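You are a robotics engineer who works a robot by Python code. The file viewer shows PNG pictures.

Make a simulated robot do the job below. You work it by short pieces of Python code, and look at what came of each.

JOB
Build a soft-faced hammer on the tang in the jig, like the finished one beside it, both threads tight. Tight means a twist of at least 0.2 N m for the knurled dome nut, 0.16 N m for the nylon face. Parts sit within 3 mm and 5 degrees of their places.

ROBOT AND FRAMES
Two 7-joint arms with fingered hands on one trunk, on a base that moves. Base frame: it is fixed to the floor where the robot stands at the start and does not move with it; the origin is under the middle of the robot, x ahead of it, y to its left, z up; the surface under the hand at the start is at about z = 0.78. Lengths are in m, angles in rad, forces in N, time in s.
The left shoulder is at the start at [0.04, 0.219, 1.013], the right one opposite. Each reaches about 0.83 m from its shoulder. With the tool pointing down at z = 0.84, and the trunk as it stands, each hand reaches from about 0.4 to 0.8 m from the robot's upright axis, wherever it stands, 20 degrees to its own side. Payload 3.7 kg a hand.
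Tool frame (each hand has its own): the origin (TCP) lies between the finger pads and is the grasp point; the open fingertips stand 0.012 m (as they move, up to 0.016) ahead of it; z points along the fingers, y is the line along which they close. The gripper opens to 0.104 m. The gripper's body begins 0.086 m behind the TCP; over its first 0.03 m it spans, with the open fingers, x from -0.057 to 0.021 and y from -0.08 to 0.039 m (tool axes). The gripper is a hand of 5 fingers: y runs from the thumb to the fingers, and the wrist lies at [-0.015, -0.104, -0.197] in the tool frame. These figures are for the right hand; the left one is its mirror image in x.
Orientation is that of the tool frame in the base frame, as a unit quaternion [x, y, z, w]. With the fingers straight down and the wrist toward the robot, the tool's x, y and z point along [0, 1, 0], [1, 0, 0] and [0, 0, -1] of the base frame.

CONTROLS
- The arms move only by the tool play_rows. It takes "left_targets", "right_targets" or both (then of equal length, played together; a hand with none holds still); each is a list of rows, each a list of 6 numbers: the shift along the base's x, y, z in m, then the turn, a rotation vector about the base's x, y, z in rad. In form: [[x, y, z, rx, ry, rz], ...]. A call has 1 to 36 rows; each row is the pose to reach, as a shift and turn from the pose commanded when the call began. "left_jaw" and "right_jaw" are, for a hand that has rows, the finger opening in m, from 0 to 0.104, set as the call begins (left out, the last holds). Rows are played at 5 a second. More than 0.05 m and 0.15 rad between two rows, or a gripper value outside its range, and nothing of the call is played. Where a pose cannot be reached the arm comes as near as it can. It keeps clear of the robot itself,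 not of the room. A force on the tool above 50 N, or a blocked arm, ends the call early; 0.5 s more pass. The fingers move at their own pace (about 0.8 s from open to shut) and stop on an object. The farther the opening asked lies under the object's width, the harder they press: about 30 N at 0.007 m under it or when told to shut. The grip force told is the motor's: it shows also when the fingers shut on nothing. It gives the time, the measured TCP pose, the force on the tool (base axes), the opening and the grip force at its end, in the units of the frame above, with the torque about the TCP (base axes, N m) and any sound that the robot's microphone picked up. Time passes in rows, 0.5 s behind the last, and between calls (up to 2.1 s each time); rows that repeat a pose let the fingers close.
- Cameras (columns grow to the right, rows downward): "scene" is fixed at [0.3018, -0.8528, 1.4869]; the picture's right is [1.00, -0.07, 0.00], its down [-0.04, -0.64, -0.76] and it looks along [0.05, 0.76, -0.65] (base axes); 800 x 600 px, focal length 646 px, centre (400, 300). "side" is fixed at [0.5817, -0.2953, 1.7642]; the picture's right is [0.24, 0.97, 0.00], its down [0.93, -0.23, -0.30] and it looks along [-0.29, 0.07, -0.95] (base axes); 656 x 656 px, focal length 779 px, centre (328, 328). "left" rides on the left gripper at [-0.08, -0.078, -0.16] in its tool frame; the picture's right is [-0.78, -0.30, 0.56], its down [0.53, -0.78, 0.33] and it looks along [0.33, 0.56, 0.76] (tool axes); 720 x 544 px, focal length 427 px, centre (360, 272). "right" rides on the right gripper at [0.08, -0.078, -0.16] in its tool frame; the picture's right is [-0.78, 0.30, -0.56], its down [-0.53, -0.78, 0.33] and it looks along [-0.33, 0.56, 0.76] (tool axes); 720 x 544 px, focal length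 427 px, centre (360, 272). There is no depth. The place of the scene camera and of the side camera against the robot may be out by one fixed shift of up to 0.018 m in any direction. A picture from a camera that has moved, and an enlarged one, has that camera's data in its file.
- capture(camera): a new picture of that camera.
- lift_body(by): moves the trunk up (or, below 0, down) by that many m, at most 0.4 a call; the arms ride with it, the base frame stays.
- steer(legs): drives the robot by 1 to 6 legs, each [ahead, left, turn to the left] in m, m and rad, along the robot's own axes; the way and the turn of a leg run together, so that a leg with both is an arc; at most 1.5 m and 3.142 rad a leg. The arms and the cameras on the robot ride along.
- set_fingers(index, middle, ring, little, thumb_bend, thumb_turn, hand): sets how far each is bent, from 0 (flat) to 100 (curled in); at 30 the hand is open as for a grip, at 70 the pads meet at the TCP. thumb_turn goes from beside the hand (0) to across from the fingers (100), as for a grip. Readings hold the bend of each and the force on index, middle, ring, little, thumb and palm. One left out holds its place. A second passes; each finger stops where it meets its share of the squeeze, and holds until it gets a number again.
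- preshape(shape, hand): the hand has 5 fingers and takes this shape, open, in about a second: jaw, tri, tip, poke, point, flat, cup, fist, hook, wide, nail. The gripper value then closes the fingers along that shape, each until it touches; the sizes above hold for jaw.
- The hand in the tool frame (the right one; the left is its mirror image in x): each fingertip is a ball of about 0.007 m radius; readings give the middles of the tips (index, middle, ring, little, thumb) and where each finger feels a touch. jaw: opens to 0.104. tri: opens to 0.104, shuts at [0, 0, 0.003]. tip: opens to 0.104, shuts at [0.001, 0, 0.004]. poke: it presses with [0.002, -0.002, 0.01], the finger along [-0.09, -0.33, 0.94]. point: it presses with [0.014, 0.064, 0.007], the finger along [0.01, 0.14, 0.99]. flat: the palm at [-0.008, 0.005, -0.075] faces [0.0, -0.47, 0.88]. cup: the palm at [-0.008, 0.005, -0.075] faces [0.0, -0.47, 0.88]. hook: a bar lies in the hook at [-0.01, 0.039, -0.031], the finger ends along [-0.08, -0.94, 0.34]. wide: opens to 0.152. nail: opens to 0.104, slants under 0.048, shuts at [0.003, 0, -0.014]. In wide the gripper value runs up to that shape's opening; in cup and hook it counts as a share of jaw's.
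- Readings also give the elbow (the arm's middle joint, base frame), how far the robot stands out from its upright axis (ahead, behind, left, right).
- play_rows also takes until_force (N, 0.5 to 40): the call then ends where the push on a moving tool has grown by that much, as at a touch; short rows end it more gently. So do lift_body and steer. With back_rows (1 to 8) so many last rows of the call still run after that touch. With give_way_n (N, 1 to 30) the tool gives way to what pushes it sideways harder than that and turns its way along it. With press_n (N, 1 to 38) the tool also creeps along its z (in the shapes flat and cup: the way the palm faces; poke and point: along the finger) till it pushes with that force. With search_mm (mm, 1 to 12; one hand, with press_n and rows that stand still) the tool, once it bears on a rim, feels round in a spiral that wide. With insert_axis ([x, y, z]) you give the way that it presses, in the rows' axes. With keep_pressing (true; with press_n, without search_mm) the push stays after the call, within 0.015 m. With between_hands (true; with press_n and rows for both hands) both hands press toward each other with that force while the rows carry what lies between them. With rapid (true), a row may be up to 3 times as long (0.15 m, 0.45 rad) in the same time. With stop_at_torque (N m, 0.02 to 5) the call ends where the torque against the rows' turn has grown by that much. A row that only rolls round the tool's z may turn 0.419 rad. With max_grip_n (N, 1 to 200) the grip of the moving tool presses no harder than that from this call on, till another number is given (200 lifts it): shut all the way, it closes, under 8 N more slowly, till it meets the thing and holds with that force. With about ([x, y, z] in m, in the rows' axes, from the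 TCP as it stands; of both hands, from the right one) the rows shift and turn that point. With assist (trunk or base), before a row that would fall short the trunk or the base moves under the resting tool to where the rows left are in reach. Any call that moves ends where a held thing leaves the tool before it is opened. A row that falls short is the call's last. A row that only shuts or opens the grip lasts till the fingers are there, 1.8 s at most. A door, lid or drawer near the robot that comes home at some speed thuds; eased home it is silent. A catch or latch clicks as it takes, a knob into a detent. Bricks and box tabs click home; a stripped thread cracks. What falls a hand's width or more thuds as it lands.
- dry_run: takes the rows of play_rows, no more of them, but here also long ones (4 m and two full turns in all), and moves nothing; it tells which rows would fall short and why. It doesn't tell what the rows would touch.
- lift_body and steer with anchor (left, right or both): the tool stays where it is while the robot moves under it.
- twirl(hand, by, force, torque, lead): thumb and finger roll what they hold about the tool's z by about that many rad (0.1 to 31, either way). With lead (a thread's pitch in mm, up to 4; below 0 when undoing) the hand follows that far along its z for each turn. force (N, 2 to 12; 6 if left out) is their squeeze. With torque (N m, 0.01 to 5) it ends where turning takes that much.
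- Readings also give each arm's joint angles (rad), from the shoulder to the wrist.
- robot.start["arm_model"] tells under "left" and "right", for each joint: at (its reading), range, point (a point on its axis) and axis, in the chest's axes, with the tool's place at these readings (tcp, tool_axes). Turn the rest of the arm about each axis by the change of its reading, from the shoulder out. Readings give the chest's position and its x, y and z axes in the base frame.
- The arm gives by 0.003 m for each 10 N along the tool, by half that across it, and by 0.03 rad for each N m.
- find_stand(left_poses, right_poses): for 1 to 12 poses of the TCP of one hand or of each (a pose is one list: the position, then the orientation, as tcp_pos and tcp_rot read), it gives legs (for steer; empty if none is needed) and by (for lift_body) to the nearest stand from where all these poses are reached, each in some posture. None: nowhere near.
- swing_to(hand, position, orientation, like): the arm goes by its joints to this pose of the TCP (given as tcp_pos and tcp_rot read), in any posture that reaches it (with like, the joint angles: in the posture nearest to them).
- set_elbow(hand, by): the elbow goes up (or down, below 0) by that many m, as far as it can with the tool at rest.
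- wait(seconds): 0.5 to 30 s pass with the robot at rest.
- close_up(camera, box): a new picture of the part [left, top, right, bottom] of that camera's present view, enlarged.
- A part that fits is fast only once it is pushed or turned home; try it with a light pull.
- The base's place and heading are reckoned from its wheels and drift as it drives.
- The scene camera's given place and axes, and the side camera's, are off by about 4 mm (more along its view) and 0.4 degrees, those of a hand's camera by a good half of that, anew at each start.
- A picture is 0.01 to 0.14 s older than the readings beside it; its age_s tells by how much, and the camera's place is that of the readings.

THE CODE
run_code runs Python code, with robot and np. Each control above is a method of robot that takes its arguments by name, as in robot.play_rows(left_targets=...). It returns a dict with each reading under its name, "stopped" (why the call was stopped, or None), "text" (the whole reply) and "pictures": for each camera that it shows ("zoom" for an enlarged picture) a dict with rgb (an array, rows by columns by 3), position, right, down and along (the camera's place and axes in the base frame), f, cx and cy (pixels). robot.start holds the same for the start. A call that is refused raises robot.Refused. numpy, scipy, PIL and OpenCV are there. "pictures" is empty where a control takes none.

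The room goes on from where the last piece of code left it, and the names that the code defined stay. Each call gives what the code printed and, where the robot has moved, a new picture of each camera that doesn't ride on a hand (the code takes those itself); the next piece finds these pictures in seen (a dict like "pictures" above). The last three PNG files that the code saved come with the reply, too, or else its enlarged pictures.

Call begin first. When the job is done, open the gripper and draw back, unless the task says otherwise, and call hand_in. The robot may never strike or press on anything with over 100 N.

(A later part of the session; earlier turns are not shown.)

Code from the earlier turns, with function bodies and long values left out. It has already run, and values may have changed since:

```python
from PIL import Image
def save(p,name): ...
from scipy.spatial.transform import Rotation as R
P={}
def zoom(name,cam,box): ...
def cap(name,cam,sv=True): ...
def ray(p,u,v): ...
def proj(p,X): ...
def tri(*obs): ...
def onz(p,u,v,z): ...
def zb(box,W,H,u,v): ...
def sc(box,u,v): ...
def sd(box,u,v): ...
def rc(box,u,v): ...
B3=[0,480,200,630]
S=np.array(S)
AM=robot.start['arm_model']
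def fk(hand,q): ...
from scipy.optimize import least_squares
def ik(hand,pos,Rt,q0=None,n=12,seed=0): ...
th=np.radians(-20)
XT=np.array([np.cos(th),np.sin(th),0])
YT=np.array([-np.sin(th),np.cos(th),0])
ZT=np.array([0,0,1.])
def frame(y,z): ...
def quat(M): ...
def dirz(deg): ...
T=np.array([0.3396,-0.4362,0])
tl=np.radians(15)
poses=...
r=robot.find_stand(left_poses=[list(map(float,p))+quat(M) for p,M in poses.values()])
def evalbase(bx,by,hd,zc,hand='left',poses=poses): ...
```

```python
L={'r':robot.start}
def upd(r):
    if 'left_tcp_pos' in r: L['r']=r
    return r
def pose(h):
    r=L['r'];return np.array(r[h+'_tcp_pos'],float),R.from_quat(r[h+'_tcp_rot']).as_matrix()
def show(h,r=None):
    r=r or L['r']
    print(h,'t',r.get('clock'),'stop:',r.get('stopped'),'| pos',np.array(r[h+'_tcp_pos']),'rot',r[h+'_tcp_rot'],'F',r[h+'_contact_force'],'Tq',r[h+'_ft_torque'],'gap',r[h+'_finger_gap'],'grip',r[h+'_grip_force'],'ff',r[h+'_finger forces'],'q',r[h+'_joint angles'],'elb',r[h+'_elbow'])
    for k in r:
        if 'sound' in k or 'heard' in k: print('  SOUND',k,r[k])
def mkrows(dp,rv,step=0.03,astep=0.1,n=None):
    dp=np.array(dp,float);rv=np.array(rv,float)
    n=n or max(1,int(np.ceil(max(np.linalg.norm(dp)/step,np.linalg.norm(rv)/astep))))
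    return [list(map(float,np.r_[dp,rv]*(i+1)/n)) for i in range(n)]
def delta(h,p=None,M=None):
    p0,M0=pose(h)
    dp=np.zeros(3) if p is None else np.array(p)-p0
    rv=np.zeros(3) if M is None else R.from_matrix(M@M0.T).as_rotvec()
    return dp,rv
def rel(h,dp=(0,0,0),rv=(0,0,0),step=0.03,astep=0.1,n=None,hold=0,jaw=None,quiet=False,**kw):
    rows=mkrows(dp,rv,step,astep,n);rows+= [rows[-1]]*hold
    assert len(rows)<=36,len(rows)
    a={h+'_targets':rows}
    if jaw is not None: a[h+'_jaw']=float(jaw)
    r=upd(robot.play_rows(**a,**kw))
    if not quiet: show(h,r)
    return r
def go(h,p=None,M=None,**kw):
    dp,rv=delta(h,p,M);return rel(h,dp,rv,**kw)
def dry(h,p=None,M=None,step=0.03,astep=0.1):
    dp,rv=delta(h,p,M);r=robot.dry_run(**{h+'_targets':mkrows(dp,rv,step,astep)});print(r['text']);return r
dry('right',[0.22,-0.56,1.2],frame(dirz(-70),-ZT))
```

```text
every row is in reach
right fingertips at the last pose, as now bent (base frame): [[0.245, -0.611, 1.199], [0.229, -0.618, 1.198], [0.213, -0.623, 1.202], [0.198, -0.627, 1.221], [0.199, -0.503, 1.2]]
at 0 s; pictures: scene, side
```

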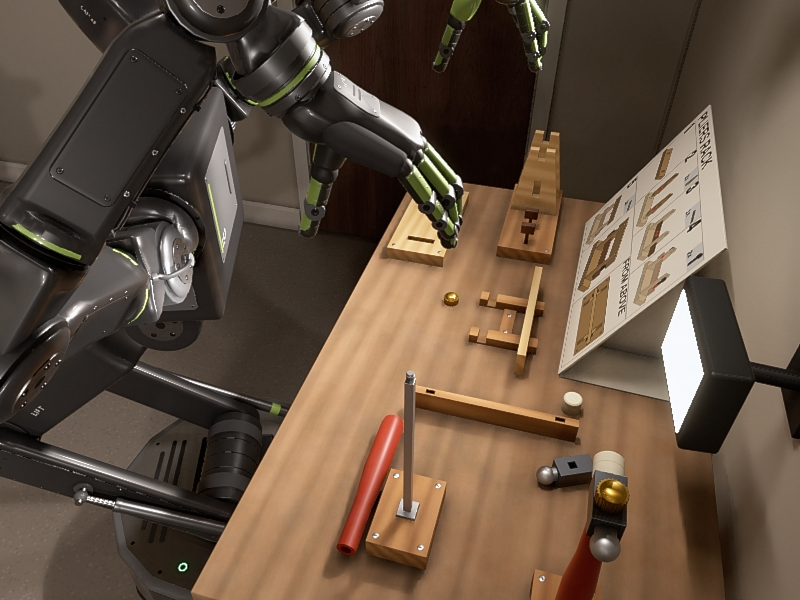

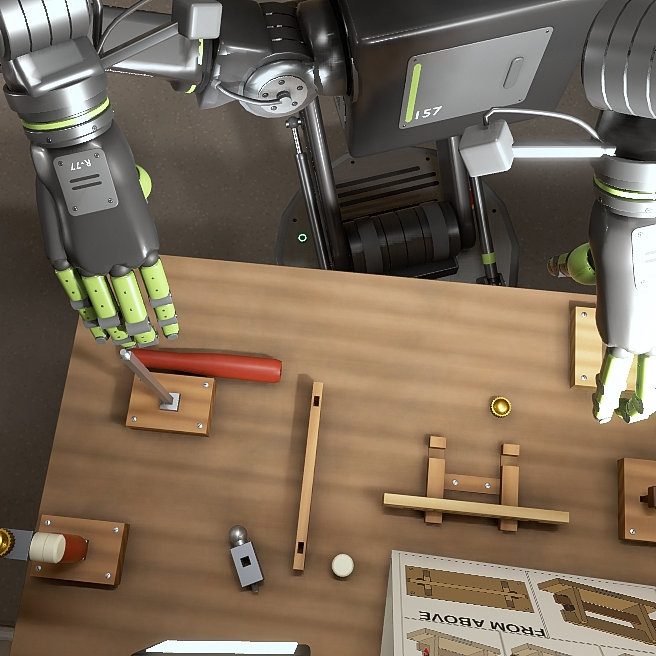

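```python
go('right',[0.27,-0.55,1.2],frame(dirz(0),-ZT)); cap('r1','right')
go('right',[0.22,-0.56,1.2],frame(dirz(-70),-ZT)); cap('r2','right')
print(L['r']['text'])
```

```text
right t 2.2 stop: None | pos [ 0.287  -0.4861  1.1892] rot [0.707, 0.707, 0.0, -0.001] F [0.1, -0.1, -0.9] Tq [0.0, 0.04, 0.04] gap 0.1036 grip 0.1 ff [0.0, 0.1, 0.0, 0.0, 0.0, 0.0] q [0.009, 1.88, 1.08, 1.424, -1.367, 2.012, -3.002] elb [0.0487, -0.5154, 1.1261]
right t 5.3 stop: None | pos [ 0.219  -0.5603  1.1987] rot [0.985, 0.171, 0.001, 0.0] F [0.1, 0.2, -0.2] Tq [-0.03, 0.0, 0.0] gap 0.1036 grip 0.1 ff [0.1, 0.0, 0.0, 0.0, 0.1, 0.1] q [0.546, 2.327, 0.072, 1.499, -1.461, 1.894, -2.231] elb [-0.0565, -0.4479, 1.209]
clock: 5.3
left_tcp_pos: [0.4641, -0.0618, 1.1871]
left_tcp_rot: [0.707, 0.707, 0.001, 0.0]
left_contact_force: [0.7, -0.1, 0.1]
left_ft_torque: [0.01, 0.02, 0.06]
left_finger_gap: 0.1036
left_grip_force: 0.1
left_shape: jaw
left_bend: [30.0, 30.0, 30.0, 30.0, 30.0, 97.0]
left_finger forces: [0.0, 0.0, 0.0, 0.1, 0.0, 0.1]
left_fingertips: [[-0.0061, 0.0583, 0.0032], [0.0104, 0.058, 0.0044], [0.0284, 0.0594, 0.0], [0.0433, 0.0565, -0.0195], [0.0, -0.0594, 0.0016]]
left_joint angles: [2.18, -0.089, -1.066, 0.979, 1.239, -1.963, 0.995]
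left_elbow: [0.2924, 0.1738, 1.202]
right_tcp_pos: [0.219, -0.5603, 1.1987]
right_tcp_rot: [0.985, 0.171, 0.001, 0.0]
right_contact_force: [0.1, 0.2, -0.2]
right_ft_torque: [-0.03, 0.0, 0.0]
right_finger_gap: 0.1036
right_grip_force: 0.1
right_shape: jaw
right_bend: [30.0, 30.0, 30.0, 30.0, 30.0, 97.0]
right_finger forces: [0.1, 0.0, 0.0, 0.0, 0.1, 0.1]
right_fingertips: [[0.0067, 0.0578, 0.0027], [-0.0112, 0.0588, 0.0044], [-0.0284, 0.0583, -0.0007], [-0.0426, 0.0577, -0.0199], [0.0001, -0.0587, 0.0017]]
right_joint angles: [0.546, 2.327, 0.072, 1.499, -1.461, 1.894, -2.231]
right_elbow: [-0.0565, -0.4479, 1.209]
right joints allow a turn about the tool's z of: [0.698, -0.873]
trunk travel left (down, up): [-0.25, 0.221]
robot x, y, heading: [0.002, 0.0, -0.006]
stands out: [0.541, 0.419, 0.275, 0.639]
chest position: [-0.0012, -0.0027, 1.0138]
chest axes: [[1.0, 0.0, 0.0001], [0.0, 1.0, 0.0022], [-0.0001, -0.0022, 1.0]]
at 5 s; pictures: scene, side, r1.png, r2.png
```

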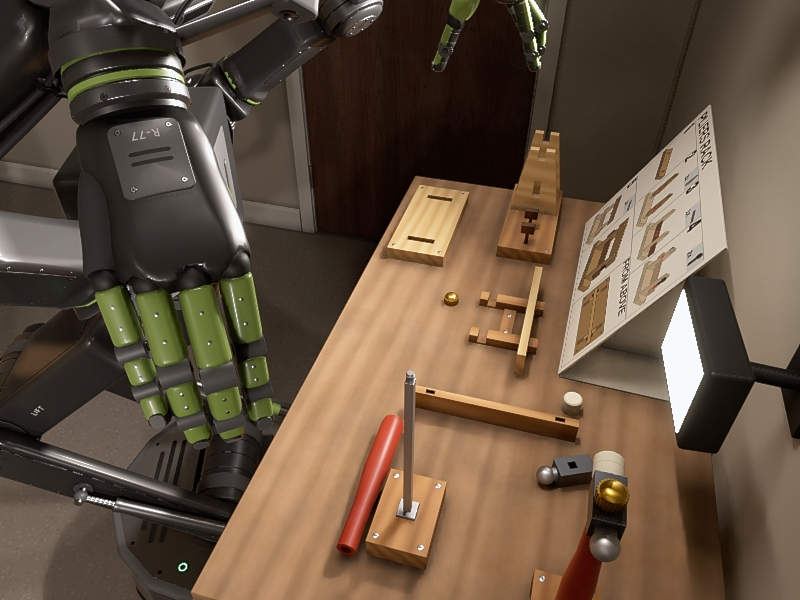

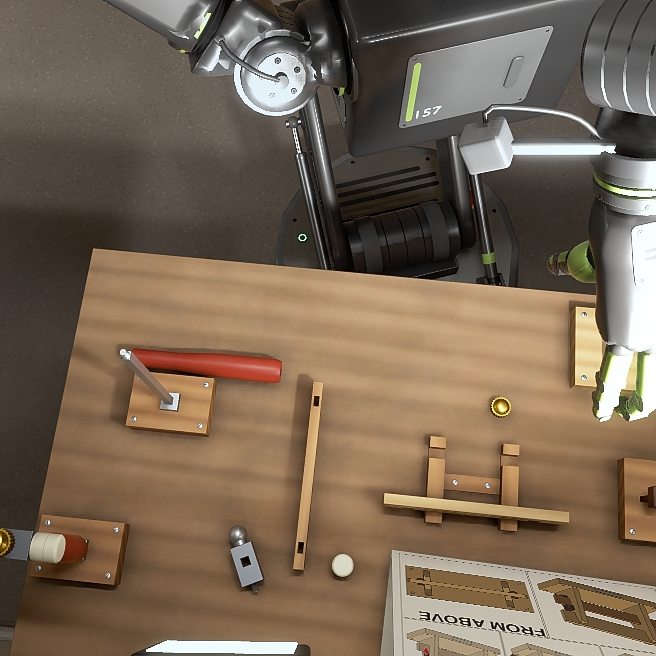

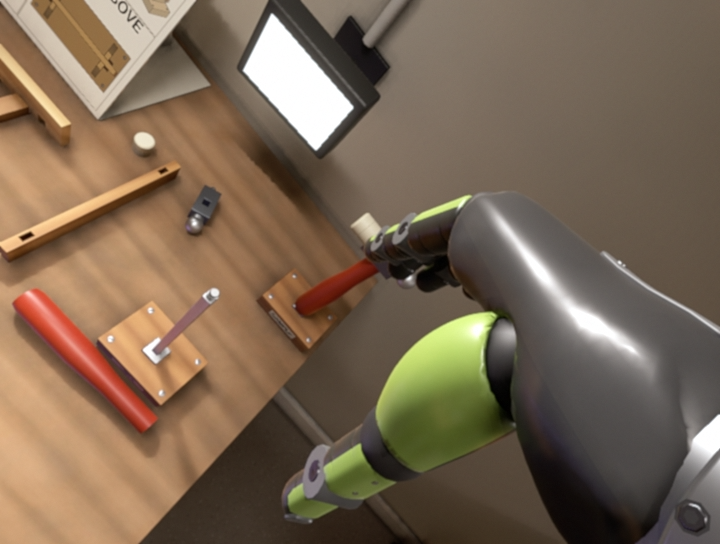

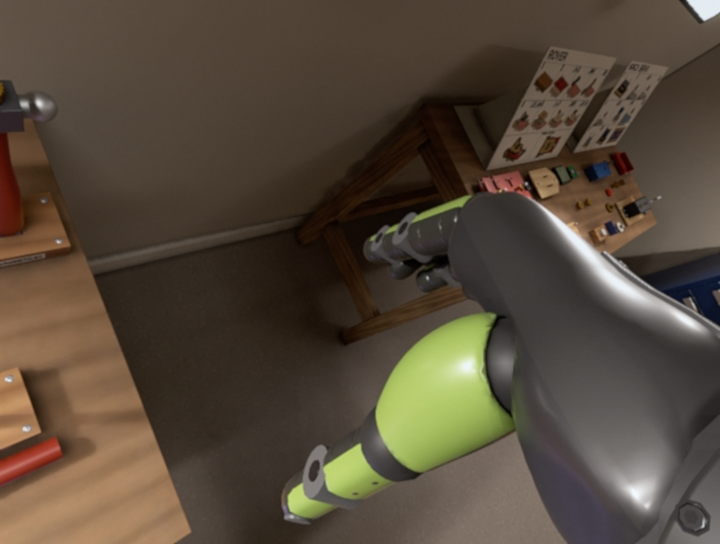

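```python
for u,v,z in [(345,340,0),(300,238,0),(423,100,0.78),(465,190,0.78),(90,270,0),(640,285,0.8)]:
    X=onz('r2',u,v,z);print(X,X@XT,X@YT)
print(onz('side0',93,248,0.783)@XT,onz('side0',570,292,0.783)@XT,onz('side0',93,248,0.783)@YT)
```

```text
[-0.1018 -1.3189  0.    ] 0.3554245513791728 -1.2742264292861574
[ 0.3045 -1.4658  0.    ] 0.7874648658584843 -1.2732382384123337
[ 0.3599 -1.4505  0.78  ] 0.8342579435092065 -1.2399430215647271
[ 0.1277 -1.3585  0.78  ] 0.5846607286581931 -1.2328790478044616
[ 0.6037 -0.821   0.    ] 0.8480413172516948 -0.5649925013925355
[-0.5048 -1.7898  0.8   ] 0.137822291761902 -1.8545268304166718
0.2626836934734655 0.2593962278265108 -0.4405056187808702
at 5 s; pictures: none, as the robot has not moved
```

```python
r=upd(robot.lift_body(by=0.08));print(r['stopped'],r['chest position'])
r=upd(robot.steer(legs=[[0,0,-0.343],[-0.02,-0.26,0]]));print(r['text'])
```

```text
None [0.0006, -0.0026, 1.0897]
clock: 10.6
left_tcp_pos: [0.3125, -0.4494, 1.2665]
left_tcp_rot: [0.816, 0.578, 0.001, -0.002]
left_contact_force: [-0.6, 0.7, 0.0]
left_ft_torque: [0.01, 0.01, -0.01]
left_finger_gap: 0.1036
left_grip_force: 0.1
left_shape: jaw
left_bend: [30.0, 30.0, 30.0, 30.0, 30.0, 97.0]
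left_finger forces: [0.0, 0.1, 0.1, 0.0, 0.0, 0.0]
left_fingertips: [[-0.0061, 0.0583, 0.0032], [0.0104, 0.058, 0.0044], [0.0284, 0.0594, 0.0], [0.0433, 0.0565, -0.0195], [0.0, -0.0594, 0.0016]]
left_joint angles: [2.185, -0.093, -1.063, 0.965, 1.236, -1.965, 0.984]
left_elbow: [0.2274, -0.1697, 1.2802]
right_tcp_pos: [-0.0856, -0.8369, 1.2797]
right_tcp_rot: [1.0, 0.003, 0.0, 0.0]
right_contact_force: [0.1, 0.9, -0.9]
right_ft_torque: [0.02, 0.0, 0.04]
right_finger_gap: 0.1036
right_grip_force: 0.1
right_shape: jaw
right_bend: [30.0, 30.0, 30.0, 30.0, 30.0, 97.0]
right_finger forces: [0.1, 0.1, 0.1, 0.1, 0.1, 0.1]
right_fingertips: [[0.0067, 0.0578, 0.0027], [-0.0112, 0.0588, 0.0044], [-0.0284, 0.0583, -0.0007], [-0.0426, 0.0577, -0.0199], [0.0001, -0.0587, 0.0017]]
right_joint angles: [0.536, 2.339, 0.073, 1.484, -1.452, 1.888, -2.241]
right_elbow: [-0.3057, -0.6376, 1.2884]
trunk travel left (down, up): [-0.327, 0.144]
robot x, y, heading: [-0.105, -0.2351, -0.336]
stands out: [0.541, 0.386, 0.275, 0.64]
chest position: [-0.105, -0.2373, 1.0898]
chest axes: [[0.9425, -0.3343, -0.0002], [0.3343, 0.9425, 0.0027], [-0.0007, -0.0026, 1.0]]
at 11 s; pictures: scene, side
```

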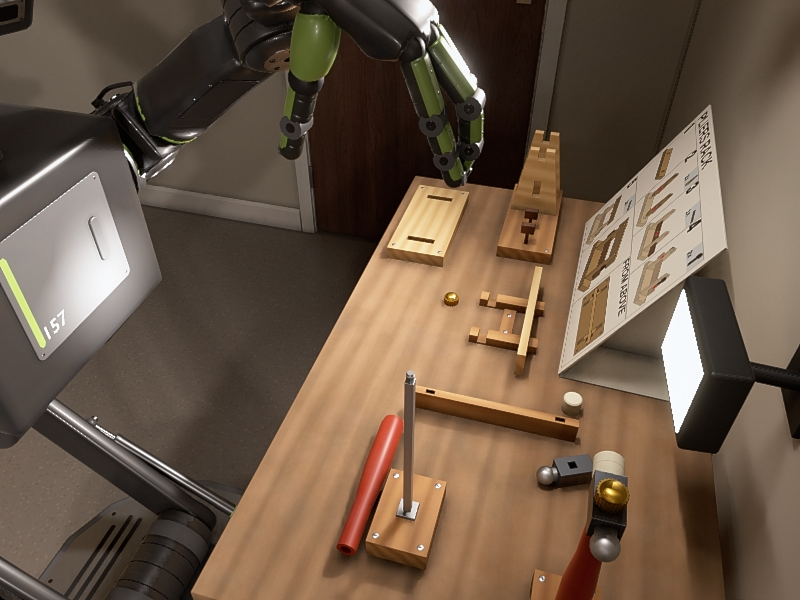

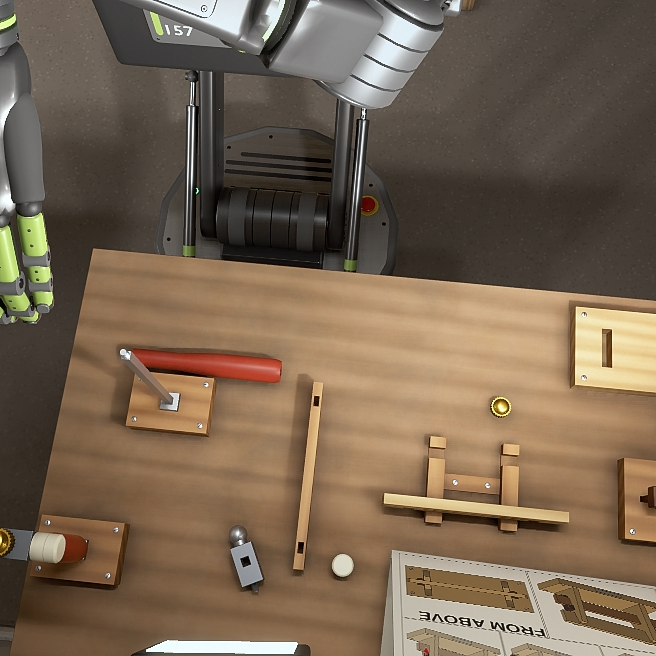

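```python
import cv2
LM={'j0':S[0],'j1':S[1],'j2':S[2],'j3':S[3]}
for i,(u,v) in enumerate([zb(B3,656,656,155,222),zb(B3,656,656,379,245),zb(B3,656,656,353,397),zb(B3,656,656,125,372)]): LM['s%d'%i]=onz('side0',u,v,0.812)
LM['k0']=tri(('side0',455,482),('scene0',507,331),('l0',574,353))[0]; LM['k1']=tri(('side0',488,486),('scene0',510,317),('l0',540,357))[0]
LM['m0']=tri(('side0',584,314),('scene0',392,243),('l0',462,484))[0]
print(LM)
OBS=[]  # (view, cam, lm, u, v) in full-picture pixels
VIEW={}
def detect(rgb,expect_r):
    im=np.asarray(rgb).astype(np.float32); im=cv2.GaussianBlur(im,(0,0),1.5)
    ratio=(im[...,2]+3)/(im[...,0]+3)
    bg=np.median(ratio); m=(ratio>bg+0.45*(0.97-bg)).astype(np.uint8)
    m=cv2.morphologyEx(m,cv2.MORPH_CLOSE,np.ones((9,9),np.uint8))
    cs,_=cv2.findContours(m,cv2.RETR_EXTERNAL,cv2.CHAIN_APPROX_NONE);best=None;H,W=m.shape
    for c in cs:
        h=cv2.convexHull(c);A=cv2.contourArea(h)
        if not 0.3*np.pi*expect_r**2<A<1.7*np.pi*expect_r**2: continue
        x,y,w,hh=cv2.boundingRect(h)
        if x<=1 or y<=1 or x+w>=W-1 or y+hh>=H-1: continue
        if cv2.contourArea(c)<0.75*A: continue
        Mo=cv2.moments(h);cx,cy=Mo['m10']/Mo['m00'],Mo['m01']/Mo['m00']
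        d=np.hypot(cx-W/2,cy-H/2)
        if best is None or d<best[0]: best=(d,cx+0.5,cy+0.5,h)
    return best
def survey(name,cam,lms=None,half=0.016):
    p=cap(name,cam,sv=False);VIEW[name]=(cam,p);H,W=p['rgb'].shape[:2];tiles=[]
    for k in (lms or LM):
        X=LM[k];d=(X-p['position'])@p['along']
        if d<0.05: continue
        u,v=proj(p,X);hb=half*p['f']/d
        if not(hb*W/H<u<W-hb*W/H and hb<v<H-hb): continue
        z=robot.close_up(camera=cam,box=[float(u-hb),float(v-hb),float(u+hb),float(v+hb)])['pictures']['zoom']
        b=detect(z['rgb'],0.0037*z['f']/d);im=np.array(z['rgb']).astype(np.uint8).copy()
        if b:
            uu=p['cx']+(b[1]-z['cx'])*p['f']/z['f'];vv=p['cy']+(b[2]-z['cy'])*p['f']/z['f']
            OBS.append((name,k,uu,vv));cv2.drawContours(im,[b[3]],-1,(0,255,0),3)
        im=cv2.resize(im,(160,int(160*H/W)));cv2.putText(im,k,(3,14),0,0.5,(255,255,0),1);tiles.append(im)
    if tiles:
        while len(tiles)%6: tiles.append(tiles[0]*0)
        sheet=np.vstack([np.hstack(tiles[i:i+6]) for i in range(0,len(tiles),6)])
        full=np.zeros((H,960,3),np.uint8);full[:,:W]=p['rgb']
        Image.fromarray(np.vstack([full,sheet]) if cam in('left','right') else sheet).save(name+'.png')
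    print(name,[o[1] for o in OBS if o[0]==name])
survey('SC','scene');survey('SD','side');survey('L1','left')
```

```text
{'j0': array([ 0.3289, -0.3889,  0.8127]), 'j1': array([ 0.3779, -0.4066,  0.8126]), 'j2': array([ 0.3501, -0.4836,  0.8115]), 'j3': array([ 0.3014, -0.4656,  0.8106]), 's0': array([ 0.4475, -0.6053,  0.812 ]), 's1': array([ 0.4752, -0.528 ,  0.812 ]), 's2': array([ 0.5247, -0.5455,  0.812 ]), 's3': array([ 0.4966, -0.6229,  0.812 ]), 'k0': array([ 0.5191, -0.1188,  0.7913]), 'k1': array([ 0.533 , -0.0811,  0.7869]), 'm0': array([0.3838, 0.0603, 0.8574])}
SC ['j0', 'j1', 'j2', 'j3', 's1', 'k0', 'k1', 'm0']
SD ['j0', 'j1', 'j2', 's0', 's1', 's2', 's3', 'k0', 'k1', 'm0']
L1 ['j0', 'j1', 'j2', 'j3', 's0', 's1', 's2', 's3', 'k0', 'k1']
at 11 s; pictures: SC.png, SD.png, L1.png
```

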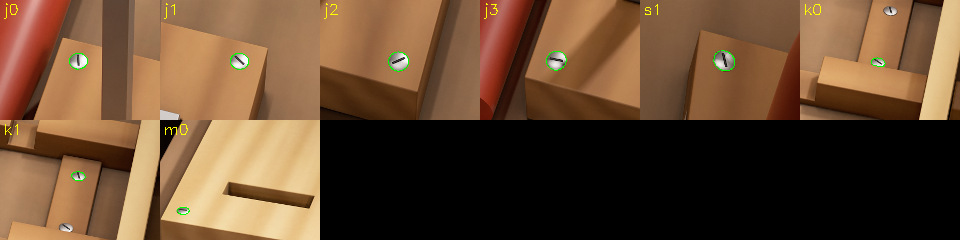

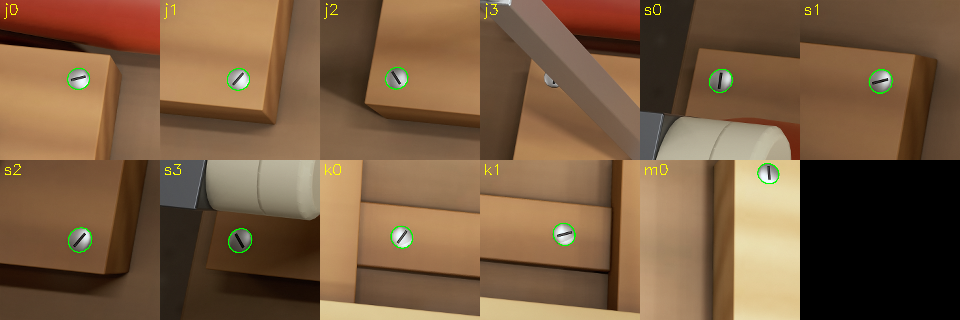

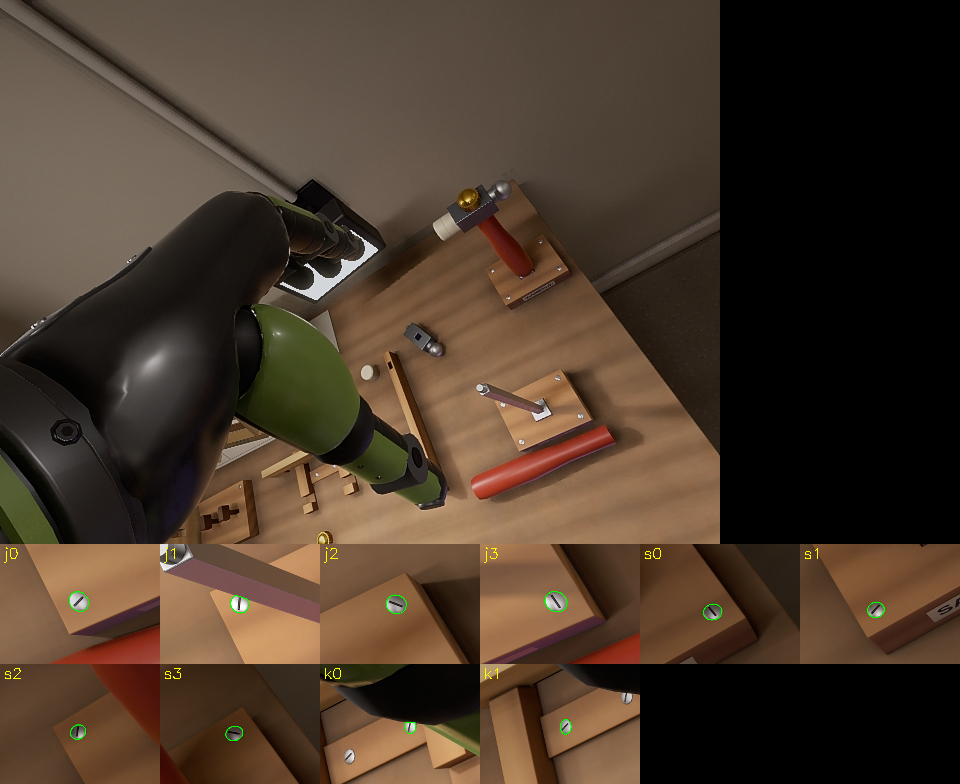

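```python
OBS=[o for o in OBS if o[1]!='m0' and (o[0],o[1])!=('L1','k0')];LM.pop('m0')
def go(h,p=None,M=None,**kw):
    dp,rv=delta(h,p,M);r=rel(h,dp,rv,**kw)
    e,er=delta(h,p,M)
    if np.linalg.norm(e)>0.002 or np.linalg.norm(er)>0.015: print('  !! short by',e,er)
    return r
TT=np.array([0.3394,-0.4357,1.0428])
def zat(name,cam,X,half=0.015):
    p=robot.capture(camera=cam)['pictures'][cam];P[name+'_full']=p;d=(X-p['position'])@p['along'];u,v=proj(p,X);hb=half*p['f']/d
    H,W=p['rgb'].shape[:2]
    if not(0<u<W and 0<v<H): print(name,'out of view',u,v);return None
    l,t=max(0,u-hb),max(0,v-hb)
    return zoom(name,cam,[l,t,min(W,u+hb),min(H,v+hb)])
save(zat('L1t','left',TT),'L1t.png')
go('left',[0.36,-0.33,1.13],frame(XT,-ZT));survey('L2','left');save(zat('L2t','left',TT),'L2t.png')
```

```text
left t 13.0 stop: None | pos [ 0.3627 -0.3255  1.1307] rot [0.818, 0.575, 0.002, 0.001] F [-0.2, -0.3, -0.4] Tq [0.04, -0.01, 0.0] gap 0.1036 grip 0.1 ff [0.1, 0.0, 0.0, 0.0, 0.0, 0.0] q [2.077, 0.499, -1.408, 1.738, 1.464, -1.681, 1.216] elb [0.2873, 0.0024, 1.2315]
  !! short by [-0.0027 -0.0045 -0.0007] [-0.0007  0.0044 -0.0037]
L2 ['j0', 'j1', 'j2', 's0', 's1', 's2', 's3']
at 13 s; pictures: scene, side, L1t.png, L2.png, L2t.png
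```

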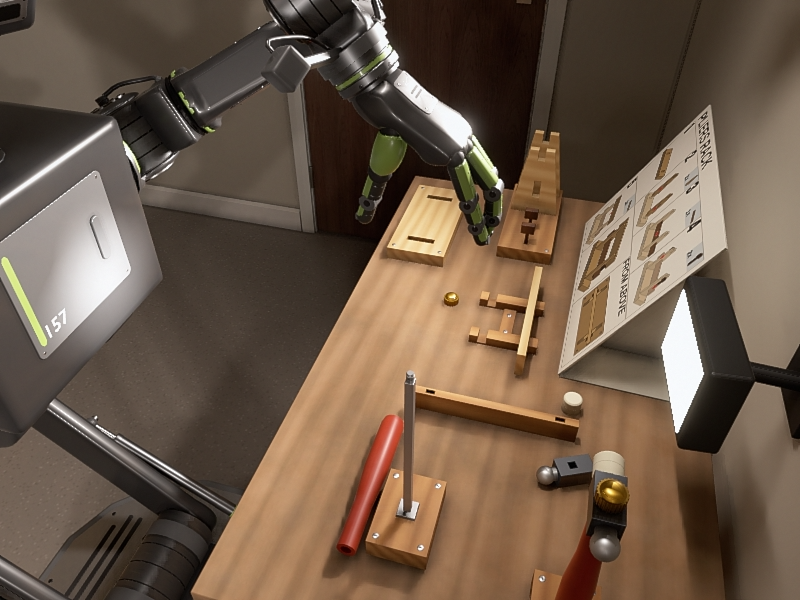

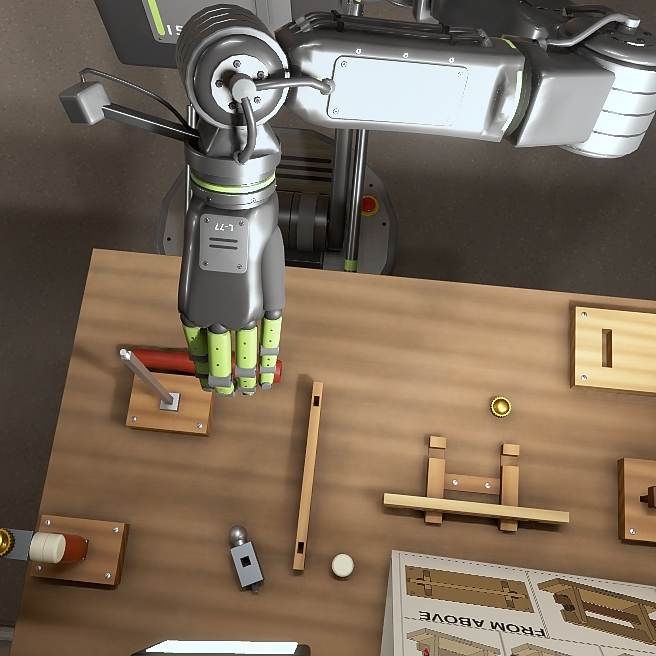

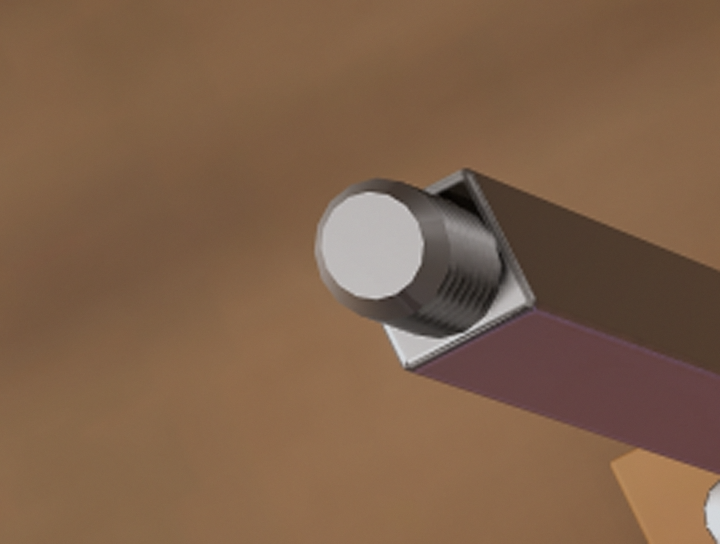

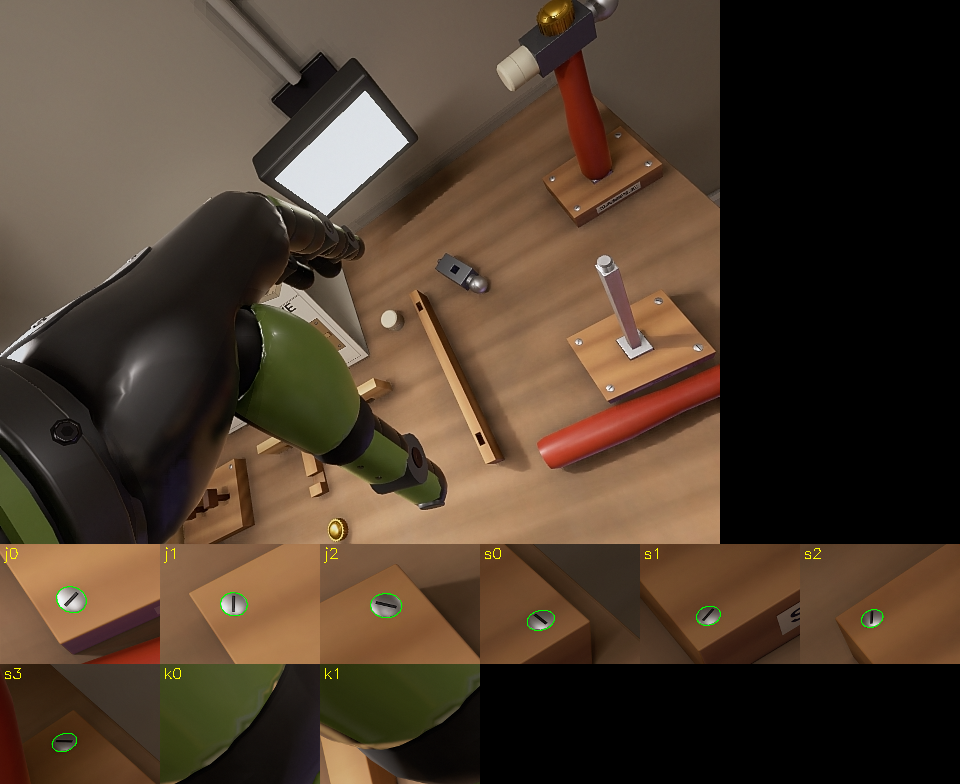

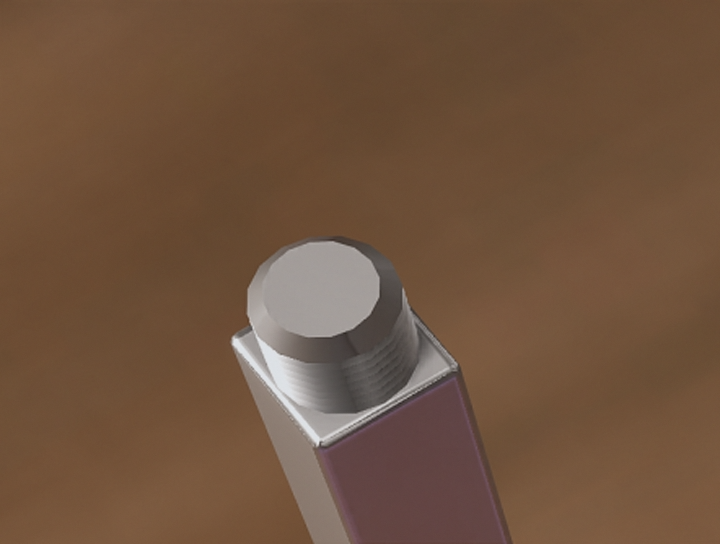

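```python
def addobs(view,lm,z,u,v):
    p=VIEW[view][1];z=P[z]
    OBS.append((view,lm,p['cx']+(u-z['cx'])*p['f']/z['f'],p['cy']+(v-z['cy'])*p['f']/z['f']))
addobs('L1','tt','L1t',372,245);addobs('L2','tt','L2t',322,289);addobs('SC','tt','b1',337,236);addobs('SD','tt','b2',263,249)
go('left',[0.42,-0.40,1.13],frame(dirz(-75),-ZT));survey('L3','left');z=zat('L3t','left',TT)
if z: save(z,'L3t.png')
```

```text
left t 15.5 stop: None | pos [ 0.4183 -0.4009  1.1311] rot [0.992, 0.128, -0.003, -0.002] F [0.0, 0.3, 0.0] Tq [0.0, 0.0, -0.01] gap 0.1036 grip 0.1 ff [0.0, 0.0, 0.0, 0.0, 0.0, 0.0] q [1.861, 0.33, -1.223, 1.168, 1.712, -1.436, -0.051] elb [0.312, -0.059, 1.187]
  !! short by [ 0.0017  0.0009 -0.0011] [-0.0032 -0.0065  0.0052]
L3 ['j0', 'j1', 'j3', 's0', 's1', 's2', 's3']
at 15 s; pictures: scene, side, L3.png, L3t.png
```

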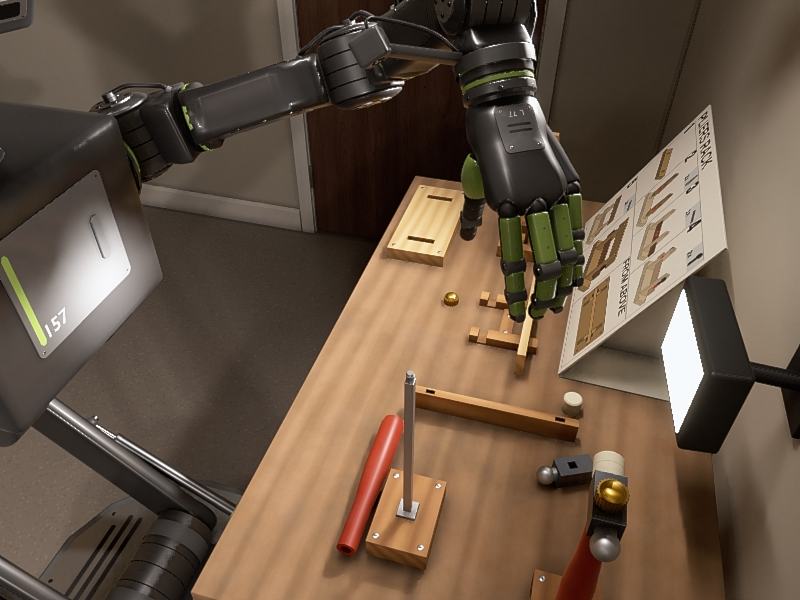

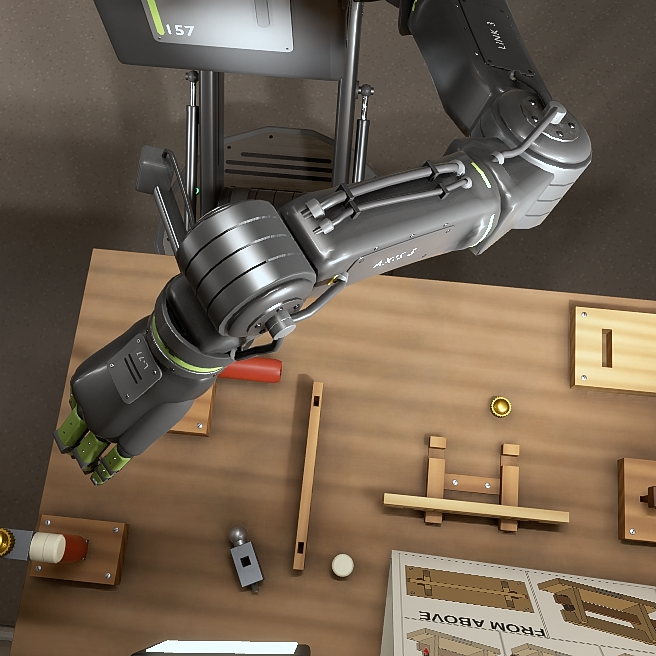

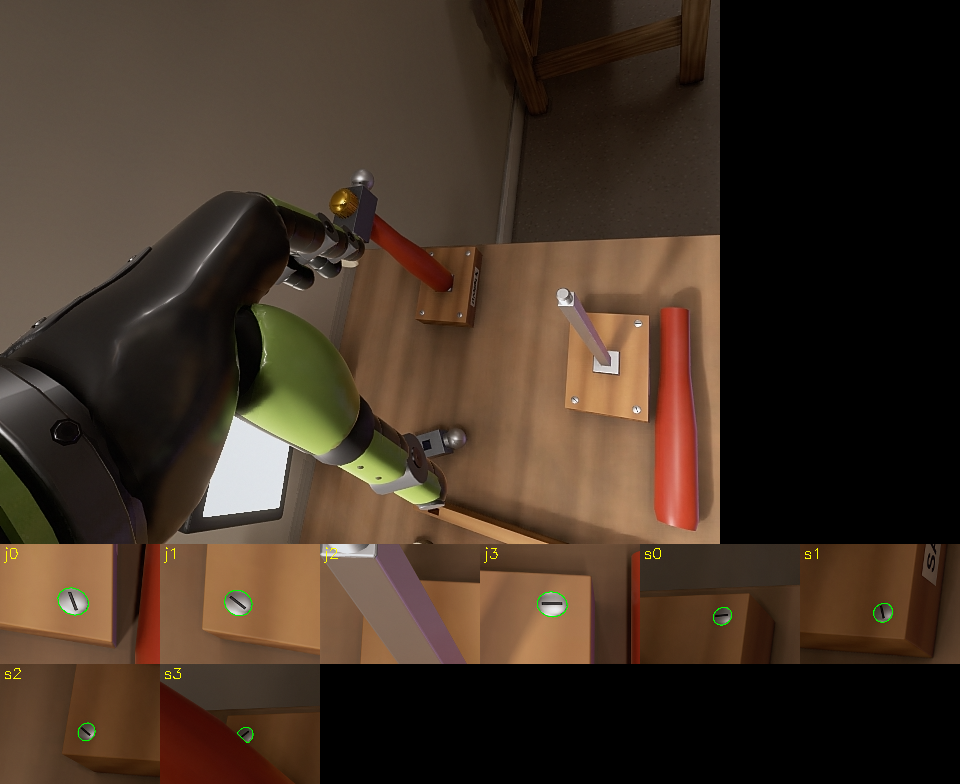

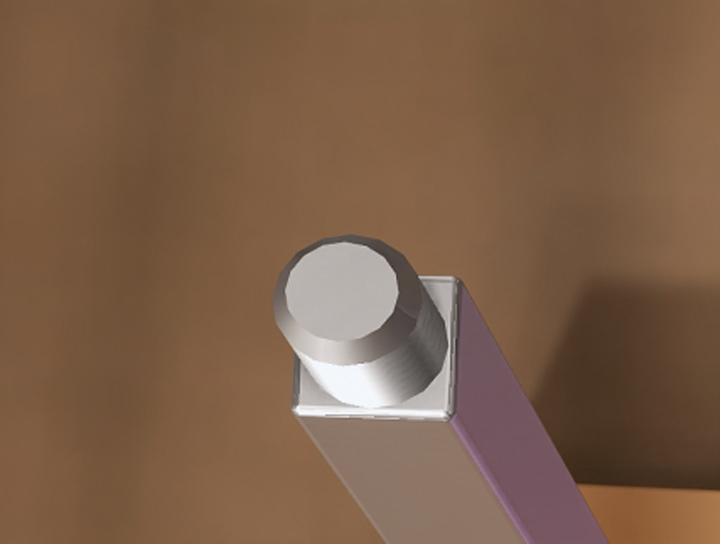

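```python
go('left',[0.40,-0.28,1.10],frame(XT,-ZT))
go('left',[0.36,-0.30,1.00],frame(XT-0.3*ZT,-YT-0.9*ZT));survey('L4','left');z=zat('L4t','left',TT)
if z: save(z,'L4t.png')
```

```text
left t 18.1 stop: None | pos [ 0.3986 -0.2795  1.1001] rot [0.819, 0.574, 0.001, -0.001] F [-0.5, 0.3, 0.2] Tq [0.01, 0.02, -0.05] gap 0.1036 grip 0.1 ff [0.1, 0.0, 0.0, 0.0, 0.0, 0.0] q [1.997, 0.656, -1.419, 1.796, 1.407, -1.621, 1.115] elb [0.2902, 0.0449, 1.2006]
left t 20.9 stop: None | pos [ 0.3607 -0.3017  0.9979] rot [0.686, 0.604, -0.356, 0.196] F [0.7, 0.3, -0.2] Tq [0.01, -0.01, -0.01] gap 0.1036 grip 0.1 ff [0.0, 0.0, 0.0, 0.0, 0.0, 0.0] q [1.513, 1.052, -1.328, 2.171, 1.265, -0.939, 1.714] elb [0.2591, 0.1499, 1.086]
  !! short by [-0.0007  0.0017  0.0021] [-0.001   0.0009 -0.003 ]
L4 ['j0', 'j1', 'j3', 's0', 's1', 's2']
at 21 s; pictures: scene, side, L4.png, L4t.png
```

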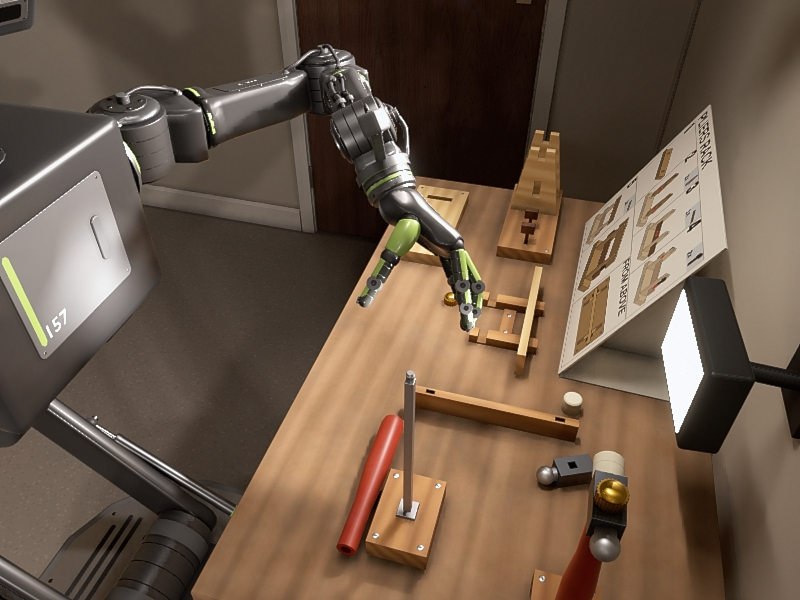

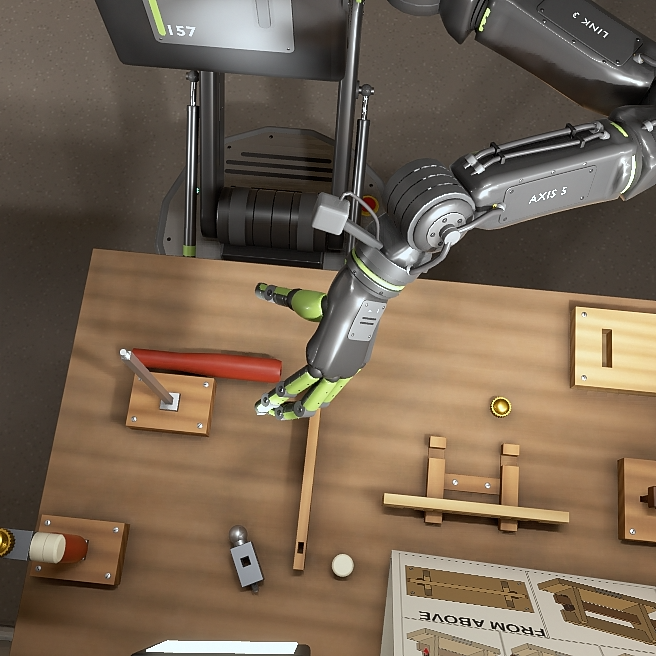

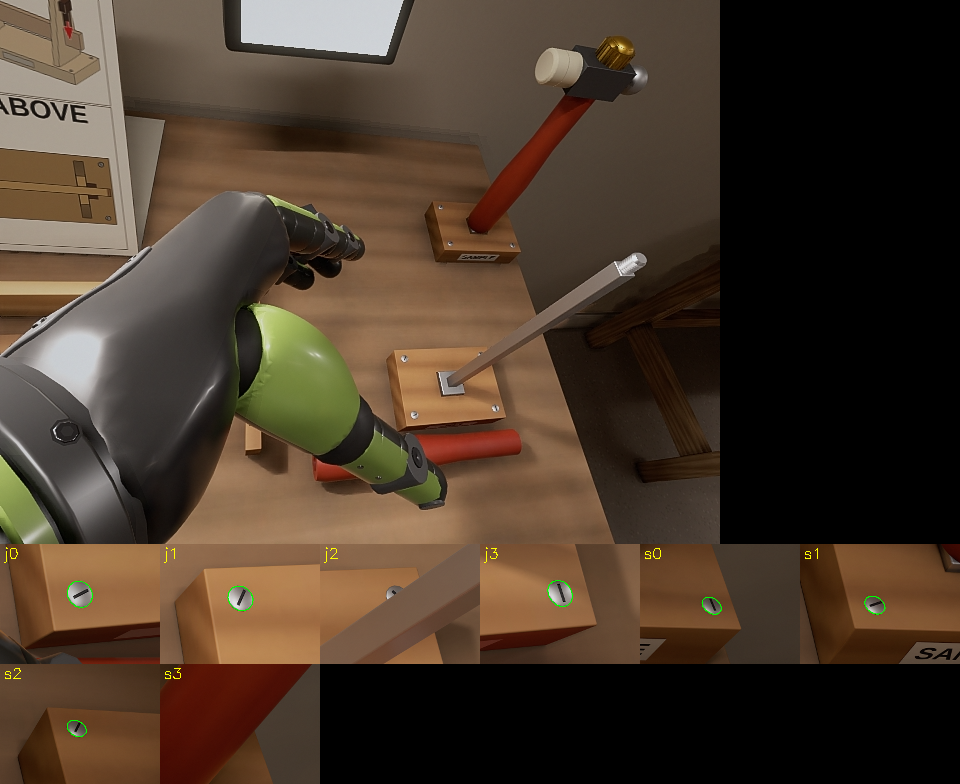

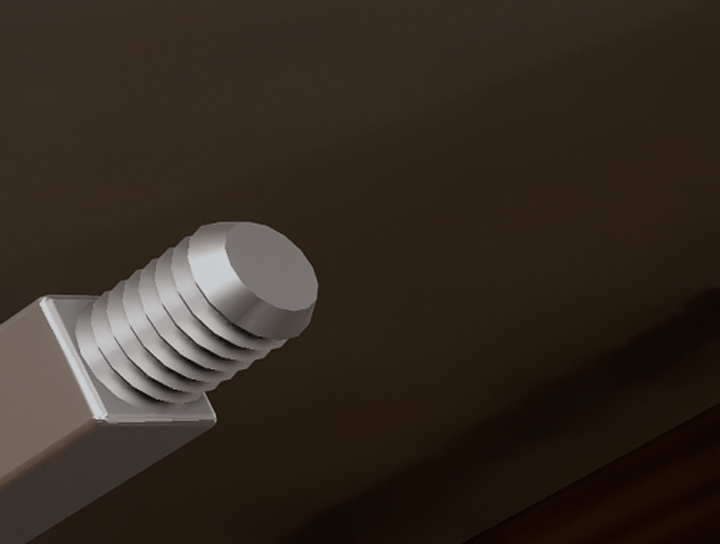

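```python
addobs('L3','tt','L3t',342,291);addobs('L4','tt','L4t',271,266)
OBS=[o for o in OBS if (o[0],o[1]) not in [('L3','s3')]]
save(zoom('samp4','left',[520,20,665,130]),'samp4.png')
LM['tt']=TT.copy()
CORR={c:np.zeros(6) for c in ['scene','side','left','right']}
def corr(p,c,extra=None):
    Rc=np.c_[p['right'],p['down'],p['along']];U,_,Vt=np.linalg.svd(Rc);Rc=U@Vt
    pos=np.array(p['position'])+Rc@c[:3];Rn=Rc@R.from_rotvec(c[3:]).as_matrix()
    if extra is not None: pos=pos+extra[:3];Rn=R.from_rotvec(extra[3:]).as_matrix()@Rn
    return dict(position=pos,right=Rn[:,0],down=Rn[:,1],along=Rn[:,2],f=p['f'],cx=p['cx'],cy=p['cy'])
def BA(sp=0.0004,sr=0.001):
    ks=list(LM);cams=list(CORR);hv=[v for v in VIEW if VIEW[v][0] in('left','right')]
    def un(x):
        l={k:x[3*i:3*i+3] for i,k in enumerate(ks)};o=3*len(ks)
        c={k:x[o+6*i:o+6*i+6] for i,k in enumerate(cams)};o+=6*len(cams)
        e={k:x[o+6*i:o+6*i+6] for i,k in enumerate(hv)};return l,c,e
    def f(x):
        l,c,e=un(x);cp={v:corr(VIEW[v][1],c[VIEW[v][0]],e.get(v)) for v in VIEW}
        res=[(proj(cp[v],l[k])-[u,w])/0.2 for v,k,u,w in OBS]
        for k in cams: res.append(c[k]/(np.r_[[.012]*3,[.012]*3] if k in('scene','side') else np.r_[[.0025]*3,[.004]*3]))
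        for k in hv: res.append(e[k]/np.r_[[sp]*3,[sr]*3])
        return np.concatenate(res)
    x0=np.concatenate([LM[k] for k in ks]+[CORR[k] for k in cams]+[np.zeros(6*len(hv))])
    s=least_squares(f,x0,x_scale=1e-3,loss='soft_l1',f_scale=2);l,c,e=un(s.x);LM.update(l);CORR.update(c)
    rs=s.fun[:2*len(OBS)].reshape(-1,2)*0.2;print('rms px',np.sqrt((rs**2).mean()),[(o[:2],np.round(r_,2)) for o,r_ in zip(OBS,rs) if np.abs(r_).max()>0.45])
    cov=np.linalg.inv(s.jac.T@s.jac);sd_=un(np.sqrt(np.diag(cov)))
    for k in l: print(k,l[k],sd_[0][k])
    for k in c: print(k,c[k],sd_[1][k])
    for k in e: print(k,e[k])
BA()
```

```text
rms px 0.04620514046945608 []
j0 [ 0.3305 -0.3879  0.8102] [0.0007 0.0008 0.0014]
j1 [ 0.3793 -0.4054  0.8102] [0.0007 0.0007 0.0014]
j2 [ 0.3516 -0.4825  0.8102] [0.0007 0.0007 0.0013]
j3 [ 0.3027 -0.4649  0.8102] [0.0007 0.0007 0.0013]
s0 [ 0.4494 -0.6025  0.8101] [0.0009 0.0009 0.0013]
s1 [ 0.4771 -0.5255  0.81  ] [0.0009 0.0008 0.0013]
s2 [ 0.5259 -0.5431  0.81  ] [0.0011 0.0008 0.0013]
s3 [ 0.4983 -0.6201  0.81  ] [0.001  0.001  0.0014]
k0 [ 0.5189 -0.1174  0.7864] [0.0012 0.0017 0.0021]
k1 [ 0.5324 -0.0798  0.7862] [0.0013 0.0018 0.0021]
tt [ 0.3412 -0.4351  1.0392] [0.0006 0.0006 0.0008]
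scene [ 0.0015  0.0054  0.0105  0.003   0.0001 -0.0023] [0.0012 0.0015 0.0024 0.0021 0.0017 0.0015]
side [ 0.0046  0.0027  0.0072  0.0002 -0.0037 -0.0002] [0.0016 0.0016 0.0032 0.0019 0.0018 0.0015]
left [-0.0028  0.0014 -0.0056  0.0038 -0.0001  0.0001] [0.0009 0.0005 0.0015 0.0011 0.0012 0.0016]
right [0. 0. 0. 0. 0. 0.] [0.0025 0.0025 0.0025 0.004  0.004  0.004 ]
L1 [ 0.     -0.0001 -0.0003 -0.0008 -0.0006  0.0004]
L2 [ 0.0002 -0.0002  0.0005 -0.0003  0.0005 -0.001 ]
L3 [-0.0001  0.0003  0.0003  0.0004 -0.0004 -0.0003]
L4 [-0.0002 -0.     -0.0004  0.0006  0.0003  0.0004]
at 21 s; pictures: samp4.png
```

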